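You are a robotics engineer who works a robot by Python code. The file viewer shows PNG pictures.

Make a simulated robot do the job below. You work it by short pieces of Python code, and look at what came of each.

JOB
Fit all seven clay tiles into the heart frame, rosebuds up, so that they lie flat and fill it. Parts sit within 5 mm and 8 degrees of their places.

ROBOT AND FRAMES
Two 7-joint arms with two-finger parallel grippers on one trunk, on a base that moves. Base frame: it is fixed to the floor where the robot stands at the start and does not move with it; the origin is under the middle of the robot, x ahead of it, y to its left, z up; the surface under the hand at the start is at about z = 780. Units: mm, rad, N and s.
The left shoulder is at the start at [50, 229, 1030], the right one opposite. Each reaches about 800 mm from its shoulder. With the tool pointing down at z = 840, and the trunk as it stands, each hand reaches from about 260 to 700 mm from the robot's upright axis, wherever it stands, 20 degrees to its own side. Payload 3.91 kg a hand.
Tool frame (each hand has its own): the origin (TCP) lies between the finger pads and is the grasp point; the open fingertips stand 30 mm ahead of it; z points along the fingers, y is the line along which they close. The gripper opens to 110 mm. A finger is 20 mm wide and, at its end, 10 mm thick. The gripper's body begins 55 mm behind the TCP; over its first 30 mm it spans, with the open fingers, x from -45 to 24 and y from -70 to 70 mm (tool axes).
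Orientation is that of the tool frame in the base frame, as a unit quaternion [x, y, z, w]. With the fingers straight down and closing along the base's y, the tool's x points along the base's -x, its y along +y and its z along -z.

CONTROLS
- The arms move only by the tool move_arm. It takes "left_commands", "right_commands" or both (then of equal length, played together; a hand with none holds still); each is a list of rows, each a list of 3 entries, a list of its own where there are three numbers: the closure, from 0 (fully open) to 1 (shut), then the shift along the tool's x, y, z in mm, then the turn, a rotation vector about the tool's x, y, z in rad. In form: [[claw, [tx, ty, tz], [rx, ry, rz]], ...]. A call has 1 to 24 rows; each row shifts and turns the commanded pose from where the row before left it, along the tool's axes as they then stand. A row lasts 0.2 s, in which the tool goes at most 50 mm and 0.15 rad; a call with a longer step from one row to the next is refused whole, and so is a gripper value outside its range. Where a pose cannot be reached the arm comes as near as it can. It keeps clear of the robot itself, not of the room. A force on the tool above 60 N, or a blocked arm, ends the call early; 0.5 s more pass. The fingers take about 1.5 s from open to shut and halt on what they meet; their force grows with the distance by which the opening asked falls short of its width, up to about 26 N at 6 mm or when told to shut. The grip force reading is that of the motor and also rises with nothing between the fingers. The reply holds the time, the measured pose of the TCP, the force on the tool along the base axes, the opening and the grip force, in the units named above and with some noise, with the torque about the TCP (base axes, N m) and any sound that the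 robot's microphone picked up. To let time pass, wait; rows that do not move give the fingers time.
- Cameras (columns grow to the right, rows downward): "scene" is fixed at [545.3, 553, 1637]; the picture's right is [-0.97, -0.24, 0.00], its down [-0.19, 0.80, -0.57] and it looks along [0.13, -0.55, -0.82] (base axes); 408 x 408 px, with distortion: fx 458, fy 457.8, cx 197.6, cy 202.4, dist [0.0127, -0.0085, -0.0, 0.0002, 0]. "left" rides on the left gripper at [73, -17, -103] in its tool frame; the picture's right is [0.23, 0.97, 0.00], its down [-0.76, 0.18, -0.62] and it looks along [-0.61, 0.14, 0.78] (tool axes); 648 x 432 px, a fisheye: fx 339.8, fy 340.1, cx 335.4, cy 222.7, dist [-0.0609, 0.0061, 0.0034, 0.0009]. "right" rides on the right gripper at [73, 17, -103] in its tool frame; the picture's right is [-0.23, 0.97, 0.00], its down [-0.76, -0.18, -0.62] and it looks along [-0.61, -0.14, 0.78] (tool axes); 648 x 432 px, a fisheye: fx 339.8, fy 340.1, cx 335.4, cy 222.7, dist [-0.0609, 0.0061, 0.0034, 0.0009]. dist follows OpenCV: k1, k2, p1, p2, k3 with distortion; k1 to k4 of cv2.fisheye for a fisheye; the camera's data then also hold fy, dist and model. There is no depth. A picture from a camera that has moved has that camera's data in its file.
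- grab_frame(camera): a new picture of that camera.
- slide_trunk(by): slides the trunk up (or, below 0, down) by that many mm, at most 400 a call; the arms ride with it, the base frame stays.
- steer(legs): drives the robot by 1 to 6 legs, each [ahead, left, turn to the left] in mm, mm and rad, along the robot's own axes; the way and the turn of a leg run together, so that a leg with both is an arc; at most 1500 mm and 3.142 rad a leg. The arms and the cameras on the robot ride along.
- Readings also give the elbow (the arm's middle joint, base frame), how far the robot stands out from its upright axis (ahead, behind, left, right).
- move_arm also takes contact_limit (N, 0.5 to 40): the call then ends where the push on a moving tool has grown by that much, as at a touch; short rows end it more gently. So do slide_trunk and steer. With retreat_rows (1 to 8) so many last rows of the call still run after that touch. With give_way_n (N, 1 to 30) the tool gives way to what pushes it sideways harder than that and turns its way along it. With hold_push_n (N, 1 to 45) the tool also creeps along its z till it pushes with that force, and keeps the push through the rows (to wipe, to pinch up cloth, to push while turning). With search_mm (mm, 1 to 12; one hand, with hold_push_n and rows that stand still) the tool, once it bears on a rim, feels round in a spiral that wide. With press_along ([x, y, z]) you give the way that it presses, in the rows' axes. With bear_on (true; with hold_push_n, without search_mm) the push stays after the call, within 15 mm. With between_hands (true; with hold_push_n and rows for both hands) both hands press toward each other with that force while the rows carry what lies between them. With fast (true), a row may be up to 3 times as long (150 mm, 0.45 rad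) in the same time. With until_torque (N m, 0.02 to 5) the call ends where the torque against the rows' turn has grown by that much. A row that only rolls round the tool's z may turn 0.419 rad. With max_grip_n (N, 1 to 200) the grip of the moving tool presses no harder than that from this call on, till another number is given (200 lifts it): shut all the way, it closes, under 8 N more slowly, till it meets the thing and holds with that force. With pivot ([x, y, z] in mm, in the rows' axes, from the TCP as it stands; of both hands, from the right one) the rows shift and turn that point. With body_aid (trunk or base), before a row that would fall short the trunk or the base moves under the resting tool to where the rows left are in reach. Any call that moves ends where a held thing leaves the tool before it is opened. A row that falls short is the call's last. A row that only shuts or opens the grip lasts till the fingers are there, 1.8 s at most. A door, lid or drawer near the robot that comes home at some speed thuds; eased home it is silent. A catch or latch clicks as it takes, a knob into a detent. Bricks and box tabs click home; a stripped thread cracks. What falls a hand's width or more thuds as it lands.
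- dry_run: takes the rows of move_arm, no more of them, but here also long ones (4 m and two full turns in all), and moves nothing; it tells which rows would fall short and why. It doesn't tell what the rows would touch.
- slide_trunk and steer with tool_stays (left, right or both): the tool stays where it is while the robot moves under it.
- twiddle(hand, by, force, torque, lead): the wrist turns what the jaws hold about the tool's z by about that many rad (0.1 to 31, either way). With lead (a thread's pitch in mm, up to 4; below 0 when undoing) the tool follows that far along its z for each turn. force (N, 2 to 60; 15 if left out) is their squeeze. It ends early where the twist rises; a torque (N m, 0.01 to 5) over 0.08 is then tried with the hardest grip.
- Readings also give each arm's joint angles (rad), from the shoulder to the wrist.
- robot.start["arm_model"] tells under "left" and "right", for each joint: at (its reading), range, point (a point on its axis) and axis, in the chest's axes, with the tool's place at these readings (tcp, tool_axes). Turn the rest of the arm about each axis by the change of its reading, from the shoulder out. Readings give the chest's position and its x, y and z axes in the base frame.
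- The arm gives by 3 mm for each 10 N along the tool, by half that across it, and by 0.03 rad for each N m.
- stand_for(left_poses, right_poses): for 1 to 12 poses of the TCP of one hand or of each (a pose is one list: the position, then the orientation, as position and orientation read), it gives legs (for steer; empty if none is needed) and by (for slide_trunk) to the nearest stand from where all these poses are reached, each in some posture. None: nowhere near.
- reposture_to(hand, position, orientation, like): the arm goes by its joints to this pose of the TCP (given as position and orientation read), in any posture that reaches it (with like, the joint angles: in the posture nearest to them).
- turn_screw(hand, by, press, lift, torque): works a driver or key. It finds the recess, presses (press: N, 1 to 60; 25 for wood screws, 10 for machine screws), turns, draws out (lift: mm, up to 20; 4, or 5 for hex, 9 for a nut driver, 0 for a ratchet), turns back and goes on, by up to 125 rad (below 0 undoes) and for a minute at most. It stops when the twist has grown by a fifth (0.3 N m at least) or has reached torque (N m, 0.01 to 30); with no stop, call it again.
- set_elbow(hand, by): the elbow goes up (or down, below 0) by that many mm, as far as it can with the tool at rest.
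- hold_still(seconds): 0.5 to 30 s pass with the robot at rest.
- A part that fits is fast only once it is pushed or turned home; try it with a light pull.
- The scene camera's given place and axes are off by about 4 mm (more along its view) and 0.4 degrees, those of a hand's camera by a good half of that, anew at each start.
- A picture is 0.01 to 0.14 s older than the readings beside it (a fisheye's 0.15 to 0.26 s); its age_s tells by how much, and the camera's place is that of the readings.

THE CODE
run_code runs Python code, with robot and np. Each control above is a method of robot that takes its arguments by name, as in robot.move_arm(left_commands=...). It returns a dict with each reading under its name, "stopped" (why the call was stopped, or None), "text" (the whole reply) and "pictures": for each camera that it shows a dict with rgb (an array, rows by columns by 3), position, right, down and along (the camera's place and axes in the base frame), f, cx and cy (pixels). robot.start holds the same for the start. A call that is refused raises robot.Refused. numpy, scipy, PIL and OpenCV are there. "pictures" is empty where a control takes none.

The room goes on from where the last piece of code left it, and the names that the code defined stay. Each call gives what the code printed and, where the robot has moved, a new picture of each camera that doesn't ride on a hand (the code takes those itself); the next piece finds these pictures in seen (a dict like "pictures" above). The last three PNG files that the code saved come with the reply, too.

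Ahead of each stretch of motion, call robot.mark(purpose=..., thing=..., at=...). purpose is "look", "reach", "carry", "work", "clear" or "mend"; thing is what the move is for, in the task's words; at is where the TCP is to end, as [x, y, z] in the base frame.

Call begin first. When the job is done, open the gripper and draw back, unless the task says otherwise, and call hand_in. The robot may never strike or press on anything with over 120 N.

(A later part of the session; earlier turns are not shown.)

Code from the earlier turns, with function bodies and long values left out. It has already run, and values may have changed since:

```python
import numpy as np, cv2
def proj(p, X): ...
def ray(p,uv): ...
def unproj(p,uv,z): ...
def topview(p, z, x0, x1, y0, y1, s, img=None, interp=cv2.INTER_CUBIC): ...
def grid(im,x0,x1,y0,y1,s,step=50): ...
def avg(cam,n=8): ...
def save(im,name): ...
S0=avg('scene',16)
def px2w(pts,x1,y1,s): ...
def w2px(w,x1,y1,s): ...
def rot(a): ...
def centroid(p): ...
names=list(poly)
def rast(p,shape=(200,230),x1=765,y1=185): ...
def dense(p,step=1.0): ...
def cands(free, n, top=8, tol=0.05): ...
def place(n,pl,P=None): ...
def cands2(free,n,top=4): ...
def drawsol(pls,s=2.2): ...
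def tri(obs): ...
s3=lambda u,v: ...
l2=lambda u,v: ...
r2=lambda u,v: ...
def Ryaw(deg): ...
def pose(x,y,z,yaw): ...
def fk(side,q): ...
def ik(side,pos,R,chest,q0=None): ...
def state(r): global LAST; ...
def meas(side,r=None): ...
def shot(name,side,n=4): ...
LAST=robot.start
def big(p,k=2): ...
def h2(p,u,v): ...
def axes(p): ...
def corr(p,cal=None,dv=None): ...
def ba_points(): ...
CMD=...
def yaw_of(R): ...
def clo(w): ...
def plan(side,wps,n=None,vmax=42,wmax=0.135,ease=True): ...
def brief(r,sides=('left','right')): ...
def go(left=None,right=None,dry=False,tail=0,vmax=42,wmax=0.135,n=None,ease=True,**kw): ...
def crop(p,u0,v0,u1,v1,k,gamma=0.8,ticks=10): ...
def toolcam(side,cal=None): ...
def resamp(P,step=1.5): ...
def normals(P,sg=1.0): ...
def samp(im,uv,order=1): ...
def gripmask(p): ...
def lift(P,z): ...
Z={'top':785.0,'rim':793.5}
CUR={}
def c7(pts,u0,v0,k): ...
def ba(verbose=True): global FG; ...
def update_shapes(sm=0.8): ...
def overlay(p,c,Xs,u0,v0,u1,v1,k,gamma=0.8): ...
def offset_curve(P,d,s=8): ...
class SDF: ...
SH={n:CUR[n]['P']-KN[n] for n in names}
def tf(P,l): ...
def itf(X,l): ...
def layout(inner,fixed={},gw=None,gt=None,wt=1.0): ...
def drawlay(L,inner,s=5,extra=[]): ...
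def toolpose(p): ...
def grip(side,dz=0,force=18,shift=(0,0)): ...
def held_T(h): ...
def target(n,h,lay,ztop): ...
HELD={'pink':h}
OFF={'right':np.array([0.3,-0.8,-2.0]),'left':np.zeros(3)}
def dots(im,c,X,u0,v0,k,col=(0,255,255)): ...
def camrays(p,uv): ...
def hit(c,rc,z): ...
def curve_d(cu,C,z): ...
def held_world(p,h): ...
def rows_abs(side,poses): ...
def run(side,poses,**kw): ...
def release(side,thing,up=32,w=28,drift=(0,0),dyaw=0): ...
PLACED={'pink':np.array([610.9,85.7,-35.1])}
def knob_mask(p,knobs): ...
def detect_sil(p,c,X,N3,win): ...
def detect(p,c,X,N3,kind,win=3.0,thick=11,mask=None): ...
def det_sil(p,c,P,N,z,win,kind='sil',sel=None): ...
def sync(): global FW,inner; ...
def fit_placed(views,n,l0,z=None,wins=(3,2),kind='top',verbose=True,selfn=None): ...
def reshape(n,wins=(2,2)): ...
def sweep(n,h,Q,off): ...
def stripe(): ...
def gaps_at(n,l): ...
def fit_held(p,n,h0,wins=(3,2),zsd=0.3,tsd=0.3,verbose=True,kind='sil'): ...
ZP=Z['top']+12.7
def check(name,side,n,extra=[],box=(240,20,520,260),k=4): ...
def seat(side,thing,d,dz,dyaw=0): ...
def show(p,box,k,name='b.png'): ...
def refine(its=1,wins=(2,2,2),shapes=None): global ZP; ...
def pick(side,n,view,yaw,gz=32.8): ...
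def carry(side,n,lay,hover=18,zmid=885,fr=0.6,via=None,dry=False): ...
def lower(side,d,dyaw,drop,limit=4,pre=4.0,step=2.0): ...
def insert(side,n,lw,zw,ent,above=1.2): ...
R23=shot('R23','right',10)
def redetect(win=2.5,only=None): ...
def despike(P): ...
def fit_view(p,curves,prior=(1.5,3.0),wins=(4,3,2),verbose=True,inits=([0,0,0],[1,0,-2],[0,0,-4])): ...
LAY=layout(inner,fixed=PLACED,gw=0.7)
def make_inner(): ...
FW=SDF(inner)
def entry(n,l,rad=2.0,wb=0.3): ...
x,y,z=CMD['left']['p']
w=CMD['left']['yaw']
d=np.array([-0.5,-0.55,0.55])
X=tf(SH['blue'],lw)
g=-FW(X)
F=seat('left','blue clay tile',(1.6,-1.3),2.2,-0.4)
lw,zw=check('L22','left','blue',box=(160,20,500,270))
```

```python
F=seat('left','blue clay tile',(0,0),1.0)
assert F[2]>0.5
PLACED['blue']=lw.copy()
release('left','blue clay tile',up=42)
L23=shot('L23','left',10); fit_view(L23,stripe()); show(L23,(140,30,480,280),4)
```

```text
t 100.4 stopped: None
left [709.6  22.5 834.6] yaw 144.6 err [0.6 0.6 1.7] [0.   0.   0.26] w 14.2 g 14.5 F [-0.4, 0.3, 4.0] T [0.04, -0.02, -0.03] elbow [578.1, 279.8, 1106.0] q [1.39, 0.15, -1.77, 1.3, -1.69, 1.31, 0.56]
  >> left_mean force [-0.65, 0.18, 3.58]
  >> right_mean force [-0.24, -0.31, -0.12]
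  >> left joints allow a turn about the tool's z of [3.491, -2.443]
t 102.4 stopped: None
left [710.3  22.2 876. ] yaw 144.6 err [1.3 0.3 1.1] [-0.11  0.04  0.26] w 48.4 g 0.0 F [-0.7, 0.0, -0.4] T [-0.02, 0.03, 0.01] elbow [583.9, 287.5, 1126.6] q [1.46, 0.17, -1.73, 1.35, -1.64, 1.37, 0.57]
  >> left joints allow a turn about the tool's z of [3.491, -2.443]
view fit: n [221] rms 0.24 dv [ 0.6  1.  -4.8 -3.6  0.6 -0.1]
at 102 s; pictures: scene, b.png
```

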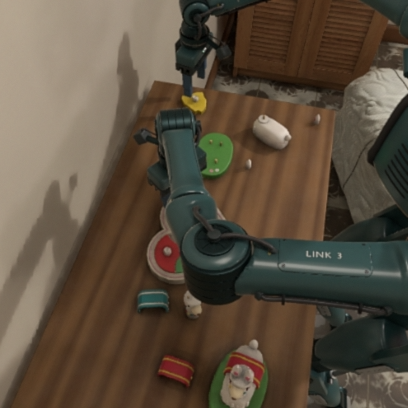

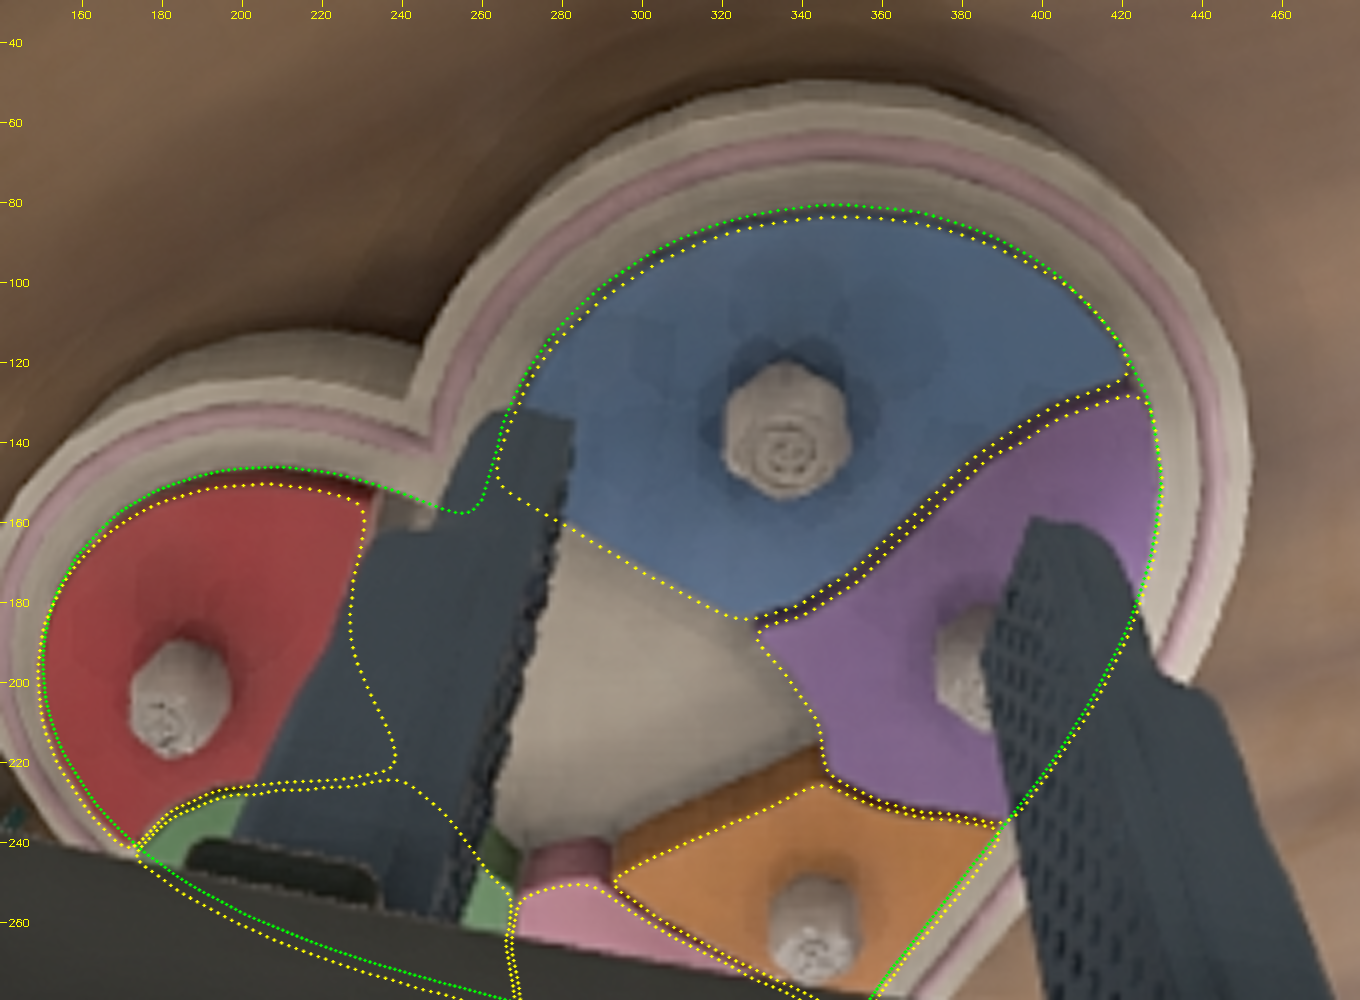

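```python
wp=[(720,140,945,120,None),(735,380,1010,70,None)]
go(left=wp,dry=True)
robot.mark(purpose='clear',thing='blue clay tile',at=[735,380,1010])
go(left=wp)
R24=shot('R24','right',10)
sync(); inner=make_inner(); FW=SDF(inner)
fit_view(R24,[(CUR['yellow']['P'],Z['top'],'top')],wins=(1.5,1.5,1.5),inits=[R23['dv'][:3]])
print(toolpose(R24)[0],toolpose(R23)[0],CMD['right']['p'],LAST['right_position'],R24['position'],R23['position'])
c=corr(R24); im=crop(R24,260,45,420,190,6,0.7,20); dots(im,c,lift(CUR['yellow']['P'],Z['top']),260,45,6); save(im,'a.png')
```

```text
12 rows: every row is in reach
t 105.3 stopped: None
left [ 734.1  380.8 1010.5] yaw 69.9 err [-0.9  0.8  0.5] [-0.19 -0.13 -0.11] w 48.4 g 0.1 F [0.5, -0.5, 0.6] T [-0.02, 0.01, 0.01] elbow [461.1, 502.0, 1184.1] q [1.69, 1.0, -1.63, 1.48, -1.51, 1.62, -1.44]
  >> left joints allow a turn about the tool's z of [1.571, -4.363]
view fit: n [146] rms 0.48 dv [-0.1  0.5 -0.1 -0.4  0.1  1. ]
[ 763.91718108 -336.44048035  871.36124464] [ 763.45874377 -336.32122749  871.12525752] [ 763.72287698 -334.8939129   869.5       ] [762.4, -335.4, 870.0] [ 696.5 -304.3  974.4] [ 696.4 -304.5  974.4]
at 105 s; pictures: scene, a.png
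```

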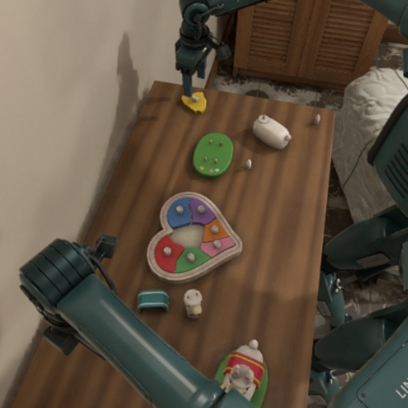

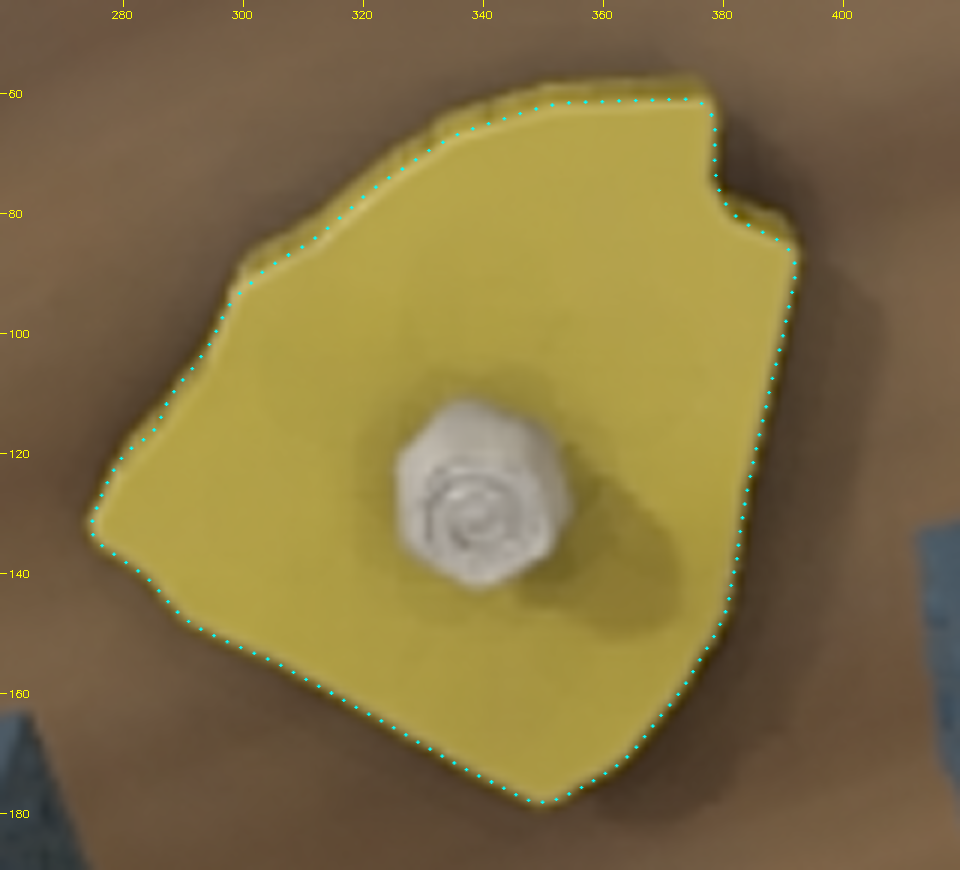

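```python
pick('right','yellow',R24,-12,gz=34.5)
R25=shot('R25','right',10); fit_view(R25,[(CUR['yellow']['P'],Z['top'],'top')],wins=(3,2,1.5))
gh=toolpose(R25)[0][2]-Z['top']; print(gh,toolpose(R25)[0],CMD['right']['p'])
h,cc=fit_held(R25,'yellow',[0,0,gh,12,0,0],(3,2,1.5),kind='top'); HELD['yellow']=h
im=crop(R25,235,60,435,240,5); dots(im,cc,lift(SH['yellow'],0),235,60,5); save(im,'a.png')
LAY['yellow'][2]=(LAY['yellow'][2]+180)%360-180
ENT=entry('yellow',LAY['yellow'],rad=6)
L=dict(PLACED); L['yellow']=ENT; save(drawlay(L,inner,s=5),'b.png')
```

```text
offset [ 0.2 -1.5  1.9] [ 762.1 -336.3]
t 106.8 stopped: None
right [ 760.8 -334.5  824.5] yaw -11.7 err [-1.1  0.3  0.7] [-0.26 -0.32  0.29] w 31.7 g 0.0 F [-0.2, 0.1, 0.1] T [-0.03, 0.02, -0.02] elbow [493.4, -421.8, 1119.8] q [1.38, 0.84, -1.76, 1.22, -1.58, 1.21, -2.54]
  >> right joints allow a turn about the tool's z of [5.411, -0.349]
t 108.2 stopped: None
right [ 760.8 -334.6  824.2] yaw -11.7 err [-1.1  0.2  0.4] [-0.26 -0.32  0.29] w 14.4 g 14.8 F [0.1, -0.3, -0.2] T [-0.01, 0.01, -0.01] elbow [493.4, -421.8, 1119.8] q [1.38, 0.84, -1.76, 1.22, -1.58, 1.21, -2.54]
  >> left_mean force [0.09, 0.18, -0.01]
  >> right_mean force [-0.02, -0.18, 0.03]
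  >> right joints allow a turn about the tool's z of [5.411, -0.349]
view fit: n [89] rms 0.82 dv [ 0.2 -1.6  1.4 -1.8 -1.   0.2]
33.075799026242294 [ 762.12291101 -336.45089537  824.21843923] [ 761.91928632 -334.75076777  823.78139556]
held yellow [0.21, 0.31, 33.16, 11.76, -0.03, 0.12] n 88 rms 0.88
entry yellow [ 675.3    72.61 -115.61] {'wall': 1.0, 'pink': 0.8, 'green': 1.1, 'red': 2.0, 'orange': 1.0, 'purple': 1.4, 'blue': 1.6}
at 108 s; pictures: scene, a.png, b.png
```

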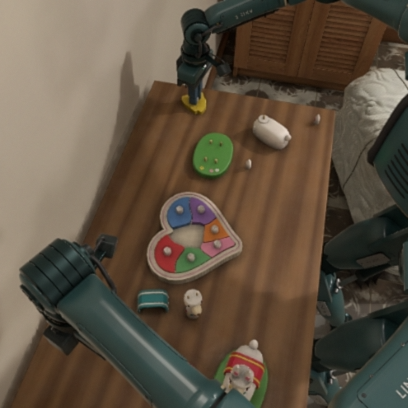

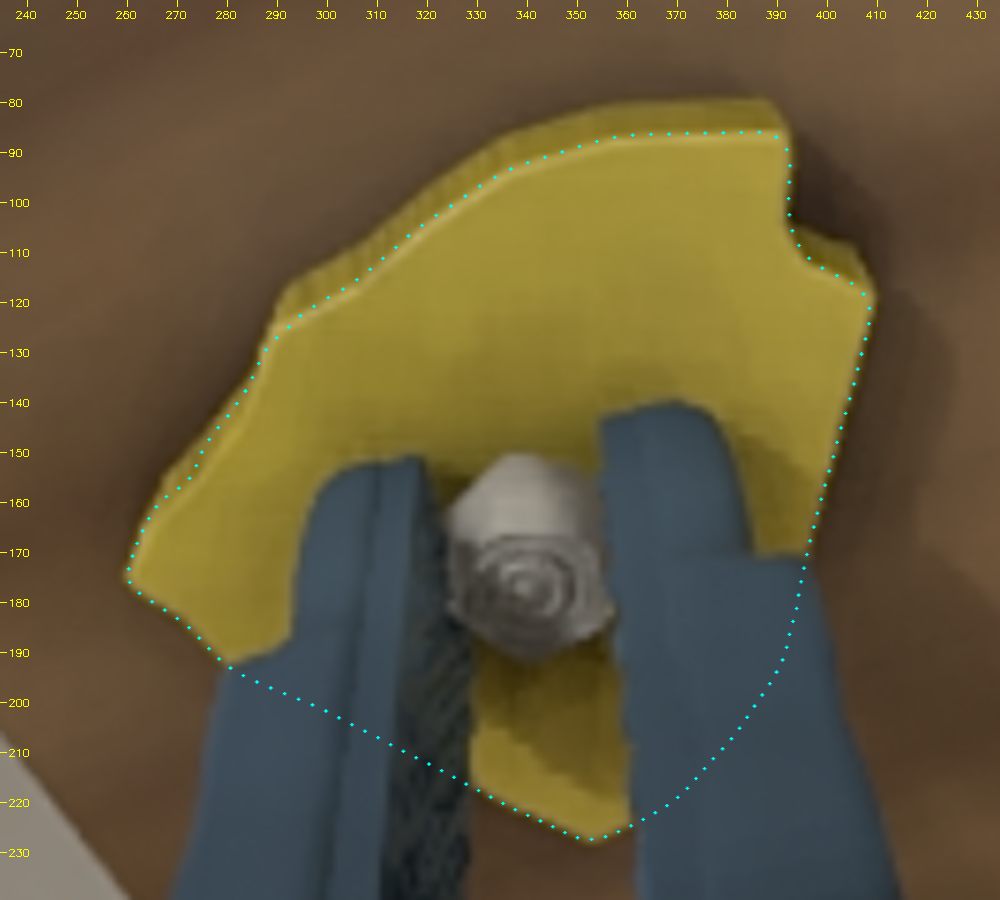

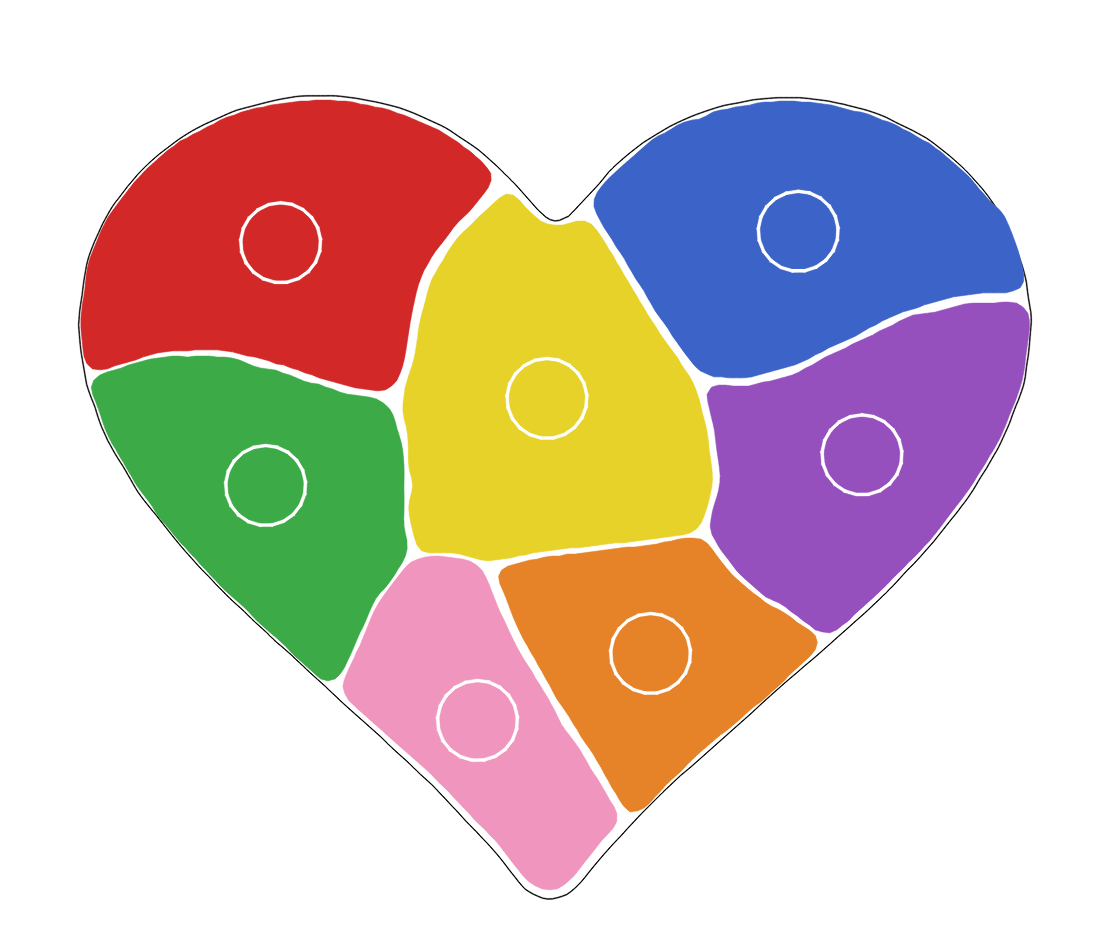

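```python
OFF['right']=np.array([-0.8,-0.3,-1.4])
h=HELD['yellow']; p,yaw=target('yellow',h,ENT,ZP+17); p=p-OFF['right']; c=CMD['right']['p']
wp=[(c[0]-1,c[1]+5,c[2]+24,-16,None),(735,-200,888,-55,None),(690,10,884,-108,None),(p[0]+2,p[1]-9,p[2]+15,yaw+5,None),(*p,yaw,None)]
PL=go(right=wp,dry=True,tail=2); cl=sweep('yellow',h,PL['right'][2],OFF['right']); print(p,yaw,cl,len(PL['right'][0]))
assert cl>6 and len(PL['right'][0])<=22
robot.mark(purpose='carry',thing='yellow clay tile',at=p.round(1).tolist())
go(right=wp,tail=2)
lw,zw=check('R26','right','yellow',box=(190,10,510,270))
```

```text
19 rows: every row is in reach
[675.72590477  72.93131416 855.40534223] -127.37000221091247 8.914199521817409 17
t 112.1 stopped: None
right [673.9  73.1 855.9] yaw -127.0 err [-1.8  0.2  0.5] [-0.21 -0.1   0.35] w 14.4 g 14.8 F [0.4, -0.8, 0.0] T [0.02, 0.03, -0.03] elbow [581.9, -205.9, 1108.1] q [1.4, 0.07, -1.73, 1.36, -1.71, 1.37, 0.39]
  >> left_mean force [-0.84, -0.31, 0.22]
  >> right_mean force [0.03, -0.11, -0.66]
  >> right joints allow a turn about the tool's z of [2.618, -3.316]
view fit: n [265] rms 0.29 dv [-1.9 -0.5  0.5 -2.4 -1.3 -0.1]
held yellow [0.08, 0.38, 33.23, 11.64, -0.02, 0.12] n 84 rms 0.93
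tool [674.   73.2 856. ] cmd [675.7  72.9 855.4] tile [ 674.46   73.03 -115.37] above seat 19.0 aim [ 675.6   72.6 -115.2] {'wall': 1.8, 'pink': -0.1, 'green': 0.7, 'red': 1.7, 'orange': 0.3, 'purple': 1.6, 'blue': 2.5}
at 112 s; pictures: scene, a.png
```

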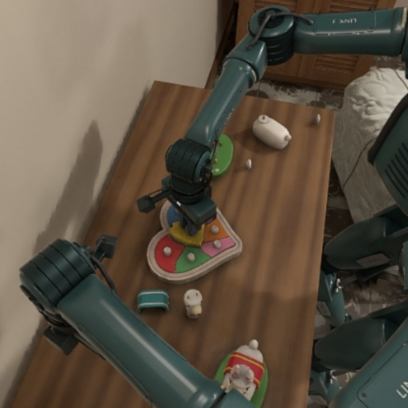

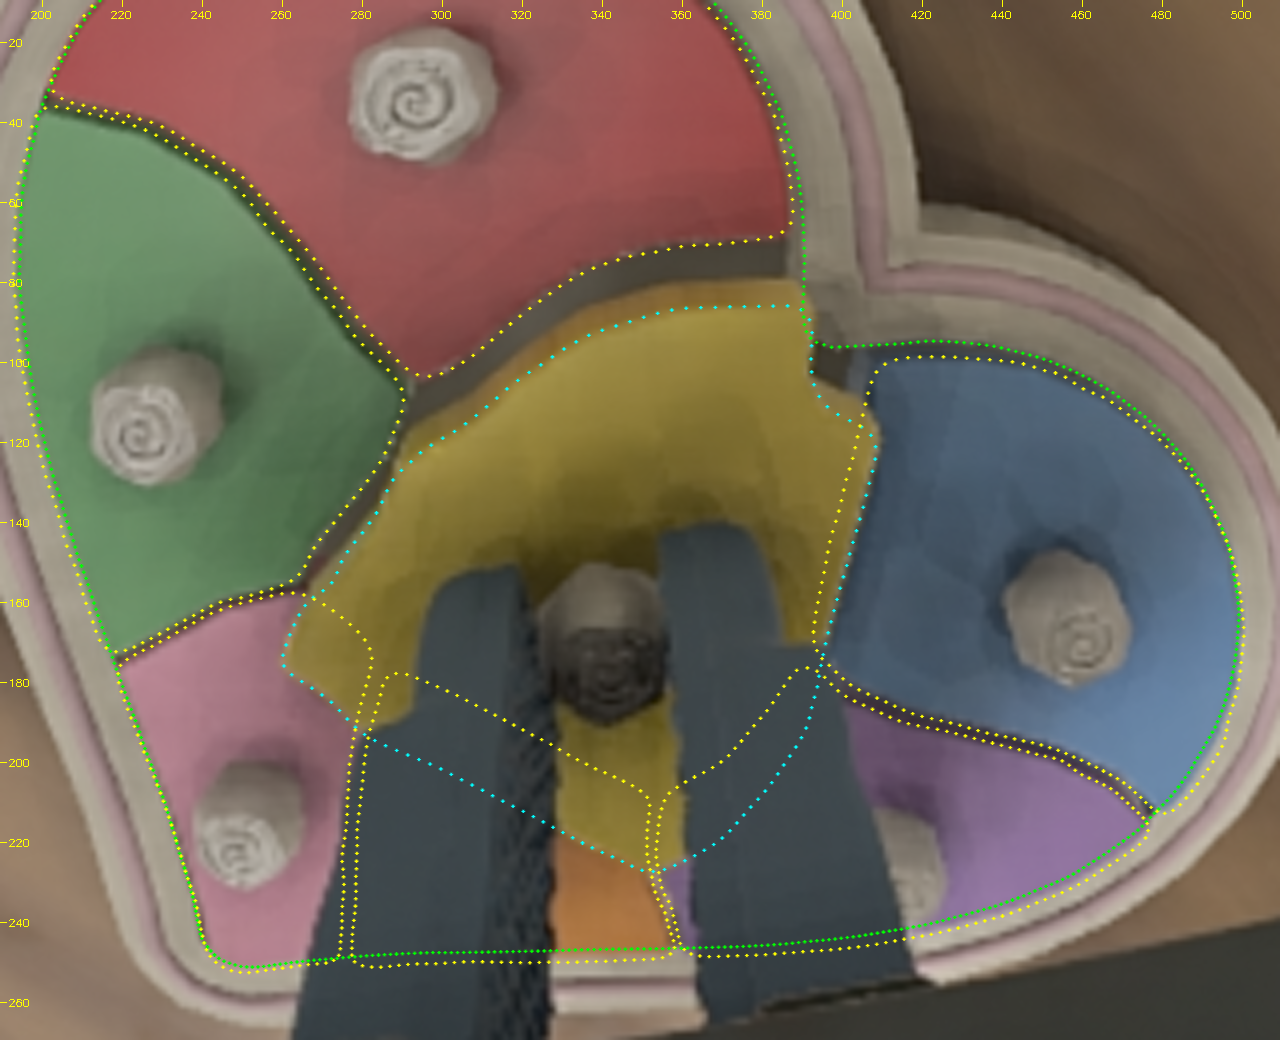

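```python
ENT=np.array([675.45,72.6,-115.6])
x,y,z=CMD['right']['p']; w=CMD['right']['yaw']; d=np.array([0.8,0.1,-0.2])
robot.mark(purpose='carry',thing='yellow clay tile',at=[round(x+d[0],1),round(y+d[1],1),round(z-17.5,1)])
r=run('right',[(x+d[0]*.7,y+d[1]*.7,z-2.2,w+d[2]*.7),(x+d[0],y+d[1],z-4.6,w+d[2])]+[(x+d[0],y+d[1],z-4.6,w+d[2])]*2)
lw,zw=check('R27','right','yellow',box=(190,10,510,270))
```

```text
t 113.0 stopped: None
right [674.9  72.6 850.8] yaw -127.5 err [-1.6 -0.4 -0. ] [-0.15  0.05  0.03] w 14.4 g 14.5 F [0.7, 0.2, 0.4] T [0.01, -0.01, -0.02] elbow [580.4, -200.9, 1107.9] q [1.39, 0.06, -1.74, 1.35, -1.71, 1.36, 0.39]
  >> left_mean force [0.16, -0.56, -0.05]
  >> right_mean force [0.11, -0.33, -0.76]
  >> right joints allow a turn about the tool's z of [2.618, -3.316]
view fit: n [245] rms 0.28 dv [-2.7  1.2 -0.   1.3 -2.7  0.3]
held yellow [0.09, 0.38, 33.19, 11.79, -0.03, 0.07] n 83 rms 0.9
tool [675.   72.7 851.2] cmd [676.5  73.  850.8] tile [ 675.46   72.6  -115.79] above seat 14.2 aim [ 675.6   72.6 -115.2] {'wall': 0.8, 'pink': 1.1, 'green': 1.0, 'red': 1.9, 'orange': 1.1, 'purple': 1.5, 'blue': 1.5}
at 113 s; pictures: scene, a.png
```

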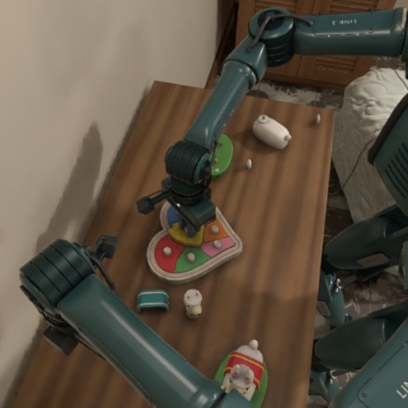

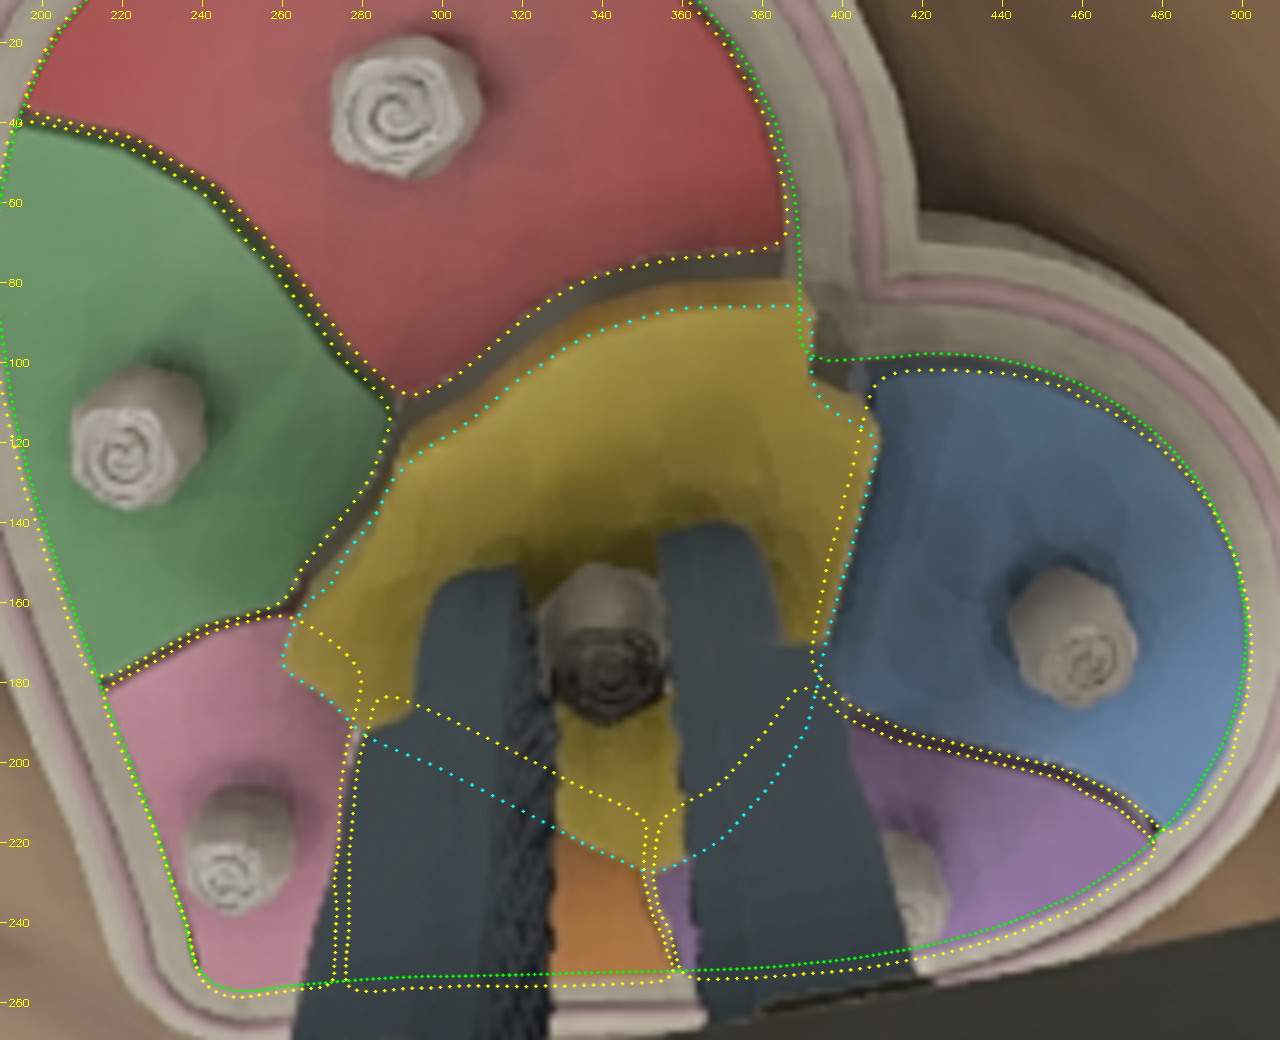

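```python
r=lower('right',(-0.15,0.1),0,zw-ZP+0.3,limit=4,pre=2.4,step=1.6)
lw,zw=check('R28','right','yellow',box=(190,10,510,270))
```

```text
t 115.8 stopped: None
right [676.2  73.7 836.5] yaw -127.5 err [-0.2  0.6  0.2] [-0.15  0.05  0.03] w 14.4 g 14.9 F [0.0, -0.1, 0.3] T [0.0, -0.03, 0.03] elbow [578.2, -199.0, 1099.8] q [1.36, 0.06, -1.75, 1.32, -1.73, 1.34, 0.39]
  >> left_mean force [-0.03, -0.09, -0.32]
  >> right_mean force [-0.22, -0.25, -0.41]
  >> right joints allow a turn about the tool's z of [2.618, -3.316]
view fit: n [223] rms 0.27 dv [-1.7  0.   0.  -2.  -1.9 -0.4]
held yellow [-0.17, 0.18, 33.43, 11.46, -0.02, 0.24] n 89 rms 1.06
tool [674.4  72.7 836.1] cmd [676.4  73.1 836.3] tile [ 674.88   72.58 -115.76] above seat -0.9 aim [ 675.6   72.6 -115.2] {'wall': 1.4, 'pink': 0.5, 'green': 1.1, 'red': 2.1, 'orange': 0.5, 'purple': 1.3, 'blue': 1.8}
at 116 s; pictures: scene, a.png
```

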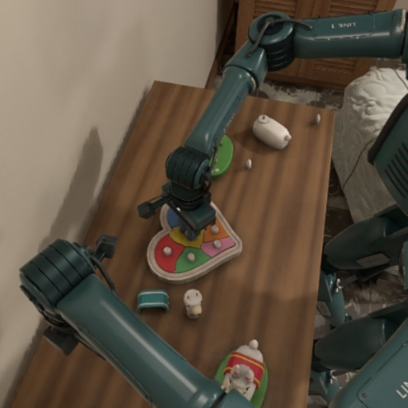

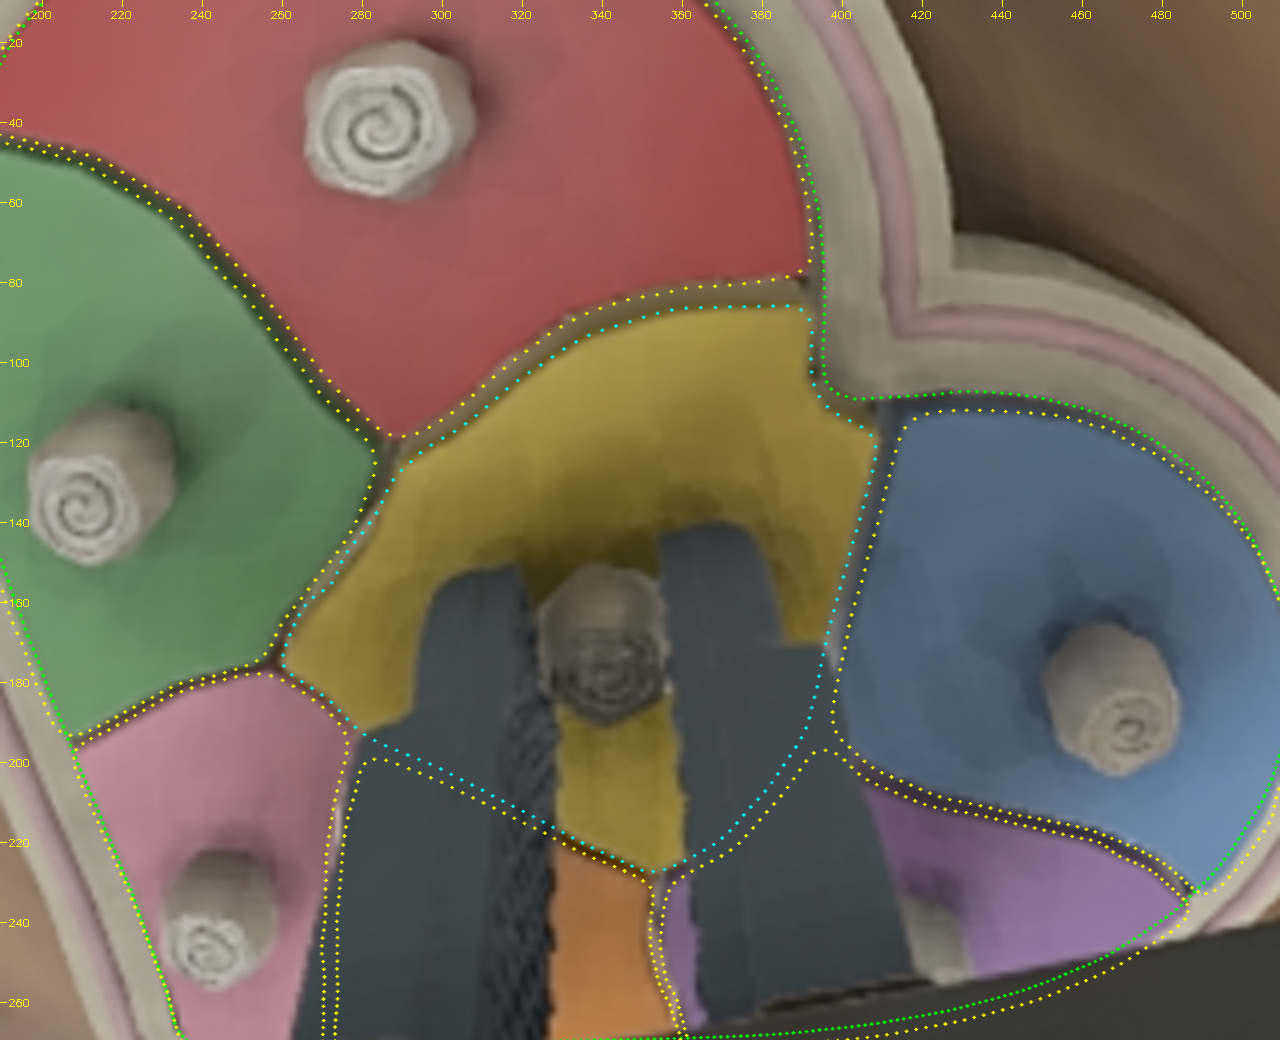

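```python
F=seat('right','yellow clay tile',(0.3,0.1),1.2)
assert F[2]>0.5
lw,zw=check('R29','right','yellow',box=(190,10,510,270))
PLACED['yellow']=lw.copy()
c=CMD['right']; x,y,z=c['p']; a=c['yaw']
robot.mark(purpose='clear',thing='yellow clay tile',at=[round(x,1),round(y-10,1),round(z+125,1)])
run('right',[(x,y,z,a,clo(28)),(x,y,z+5,a,clo(28)),(x,y,z+18,a,clo(28)),(x,y,z+42,a,clo(40)),(x,y-2,z+70,a+2,clo(55)),(x,y-5,z+97,a+5,clo(70)),(x,y-8,z+117,a+8,clo(85)),(x,y-10,z+125,a+10,clo(100))]+[(x,y-10,z+125,a+10,clo(110))]*2)
R30=shot('R30','right',10); fit_view(R30,stripe()); save(crop(R30,220,0,480,230,5,0.7,20),'b.png')
```

```text
t 116.9 stopped: None
right [677.3  73.4 835.2] yaw -127.5 err [0.6 0.2 0.1] [-0.15  0.05  0.03] w 14.4 g 14.6 F [-0.6, -0.6, 0.9] T [0.01, 0.03, 0.0] elbow [581.1, -201.0, 1098.9] q [1.36, 0.06, -1.75, 1.32, -1.73, 1.34, 0.38]
  >> left_mean force [-0.3, 0.36, 0.14]
  >> right_mean force [-0.08, 0.19, 0.75]
  >> right joints allow a turn about the tool's z of [2.618, -3.316]
view fit: n [222] rms 0.28 dv [-1.2  1.2  0.6 -0.3 -3.1 -1. ]
held yellow [-0.24, 0.14, 33.31, 11.8, -0.01, 0.21] n 90 rms 1.04
tool [675.9  73.  835.9] cmd [676.7  73.2 835.1] tile [ 676.33   72.8  -115.73] above seat -1.1 aim [ 675.6   72.6 -115.2] {'wall': 0.0, 'pink': 1.9, 'green': 0.9, 'red': 1.2, 'orange': 2.0, 'purple': 1.6, 'blue': 1.2}
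t 119.5 stopped: None
right [676.7  64.  959.7] yaw -117.5 err [ 0.   0.8 -0.4] [-0.06  0.1   0.09] w 110.2 g 0.0 F [0.1, -0.3, -0.5] T [0.02, 0.05, 0.0] elbow [586.4, -220.5, 1164.6] q [1.56, 0.13, -1.61, 1.46, -1.57, 1.53, 0.24]
  >> left_mean force [0.33, 0.55, 0.15]
  >> right_mean force [0.05, 0.07, 0.17]
  >> right joints allow a turn about the tool's z of [2.793, -3.142]
view fit: n [321] rms 0.18 dv [ 0.1  0.9  0.9 -1.9 -2.2  1.2]
at 120 s; pictures: scene, a.png, b.png
```

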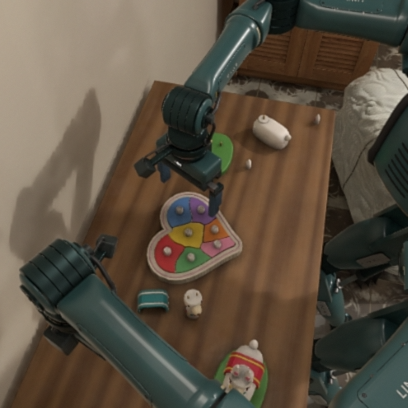

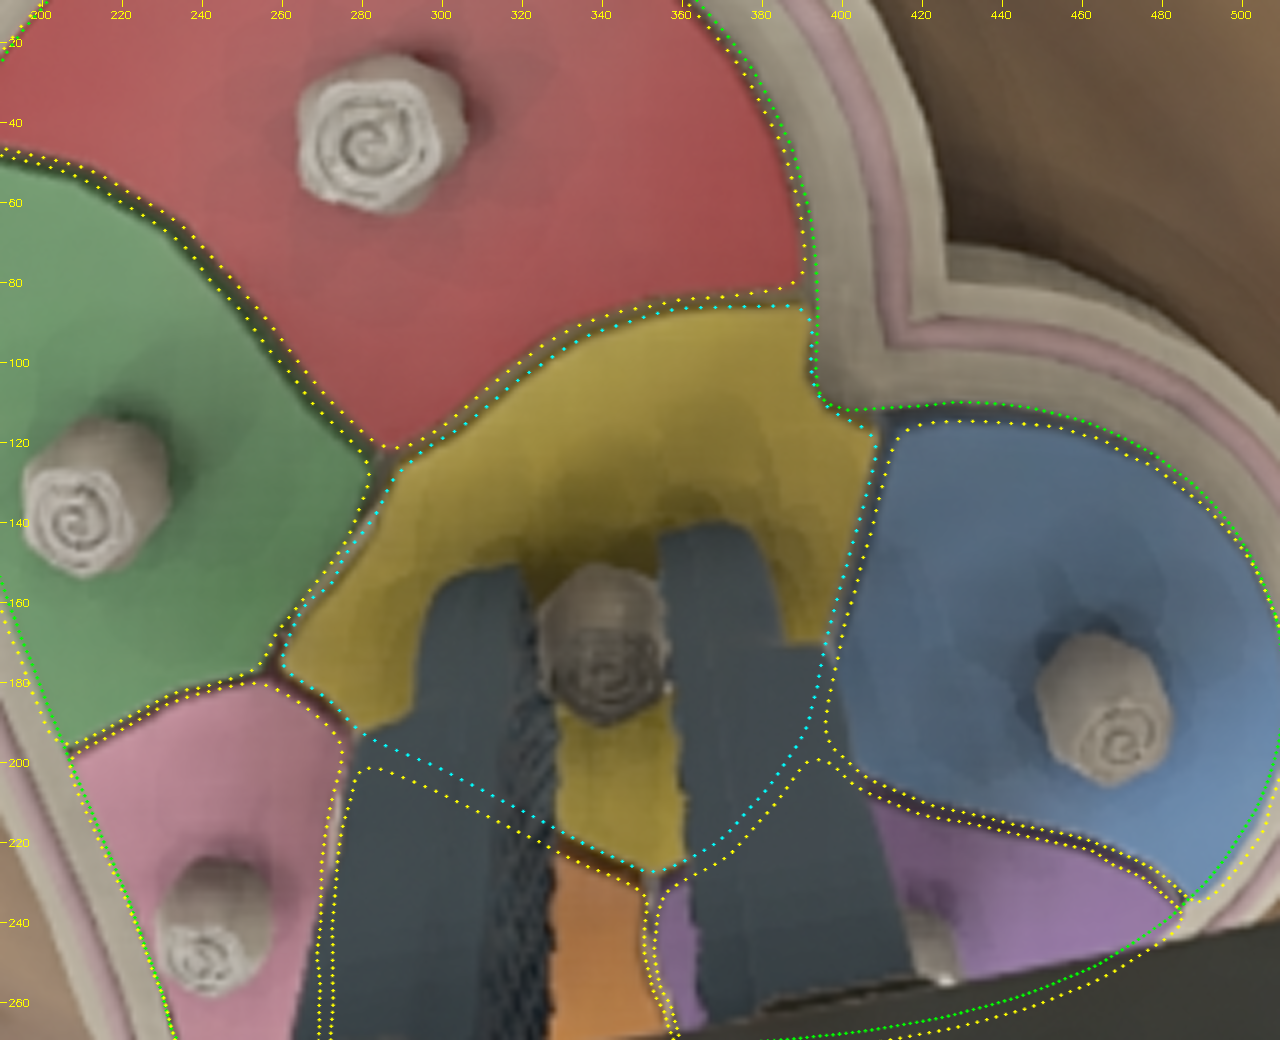

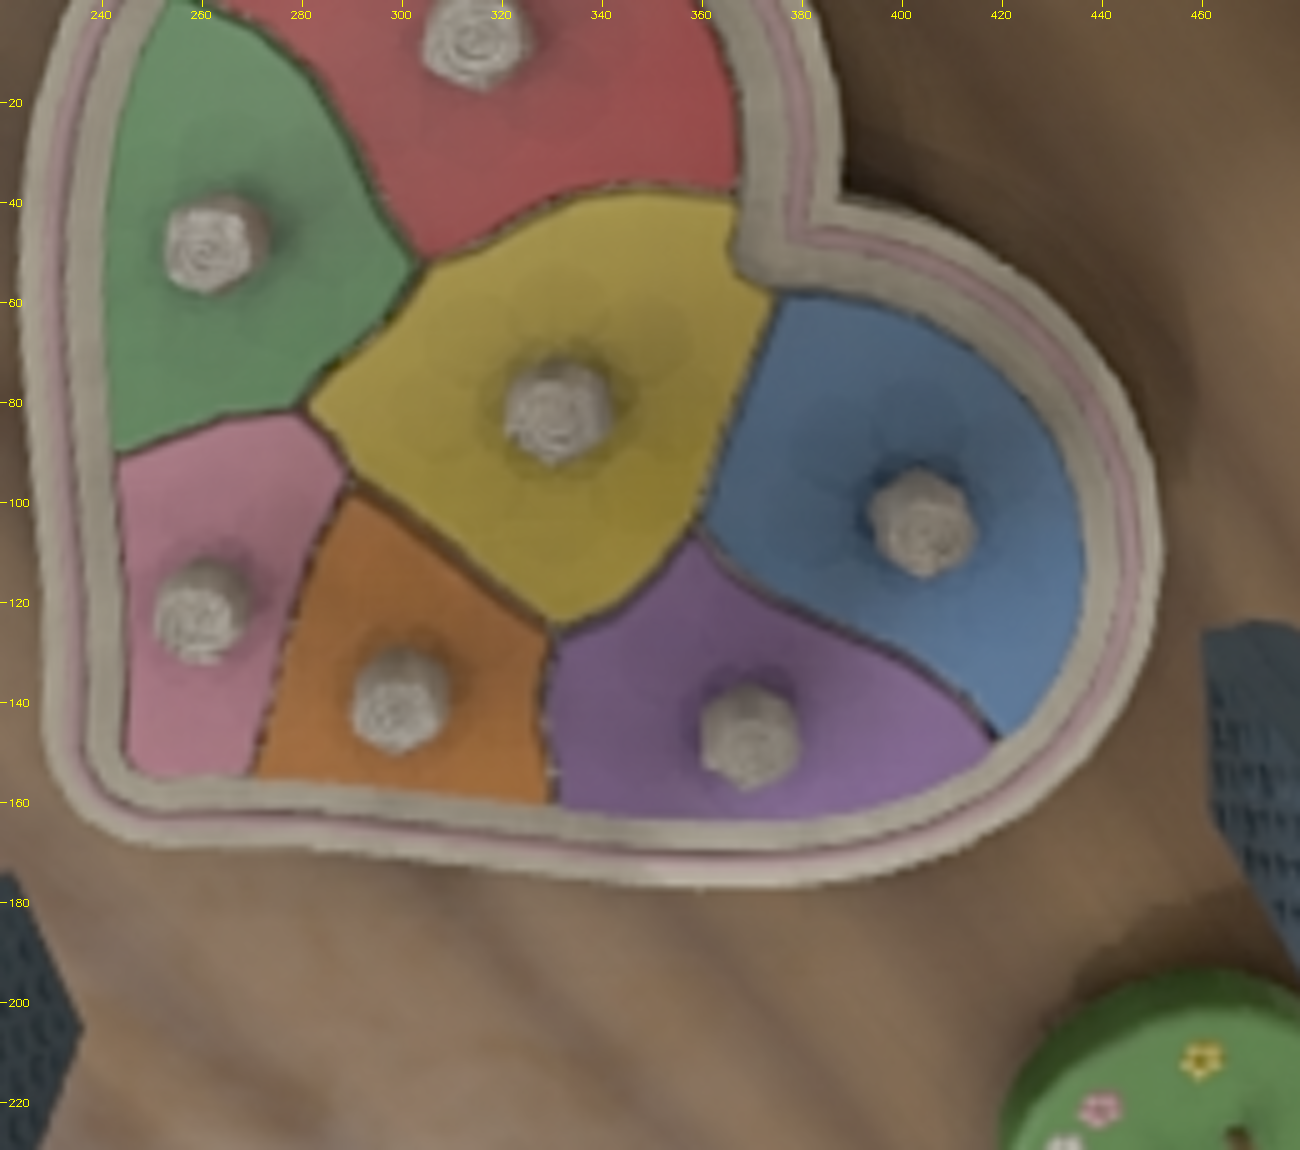

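```python
S2=shot('S2','scene',12); S2['dv']=S0['dv']
b=(410,880,-380,420)
save(np.vstack([topview(corr(S0),795,*b,1.5),topview(corr(S2),795,*b,1.5)]),'a.png')
show(R30,(220,0,480,200),5,'b.png')
NOM=layout(inner)
for n in names:
    d=PLACED[n]-NOM[n]; print(n,'off its place by %.1f mm, %.1f deg'%(np.hypot(*d[:2]),(d[2]+180)%360-180))
```

```text
gaps wall/tile [1.08 1.36] rms 0.23
orange [ 624.2   52.5 -103.3] {'wall': 0.8, 'yellow': 1.2, 'purple': 1.3, 'pink': 1.1}
blue [708.3  22.7 154.3] {'wall': 0.0, 'yellow': 1.2, 'purple': 0.9}
green [ 658.1  128.3 -130.2] {'wall': 0.8, 'yellow': 0.7, 'pink': 1.3, 'red': 1.0}
yellow [ 675.3   72.6 -115.2] {'wall': 1.0, 'orange': 1.2, 'blue': 1.2, 'green': 0.7, 'purple': 1.1, 'pink': 1.4, 'red': 0.9}
purple [663.9   9.9   2. ] {'wall': 0.8, 'orange': 1.3, 'blue': 0.9, 'yellow': 1.1}
pink [610.1  86.  -35.2] {'wall': 0.9, 'orange': 1.1, 'green': 1.3, 'yellow': 1.5}
red [706.4 125.   32.1] {'wall': 0.9, 'green': 1.0, 'yellow': 1.0}
orange off its place by 0.6 mm, 0.2 deg
blue off its place by 0.6 mm, 0.2 deg
green off its place by 0.6 mm, -0.1 deg
yellow off its place by 1.0 mm, -0.5 deg
purple off its place by 0.3 mm, -0.4 deg
pink off its place by 0.9 mm, 0.5 deg
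red off its place by 0.8 mm, 0.7 deg
at 120 s; pictures: a.png, b.png
```

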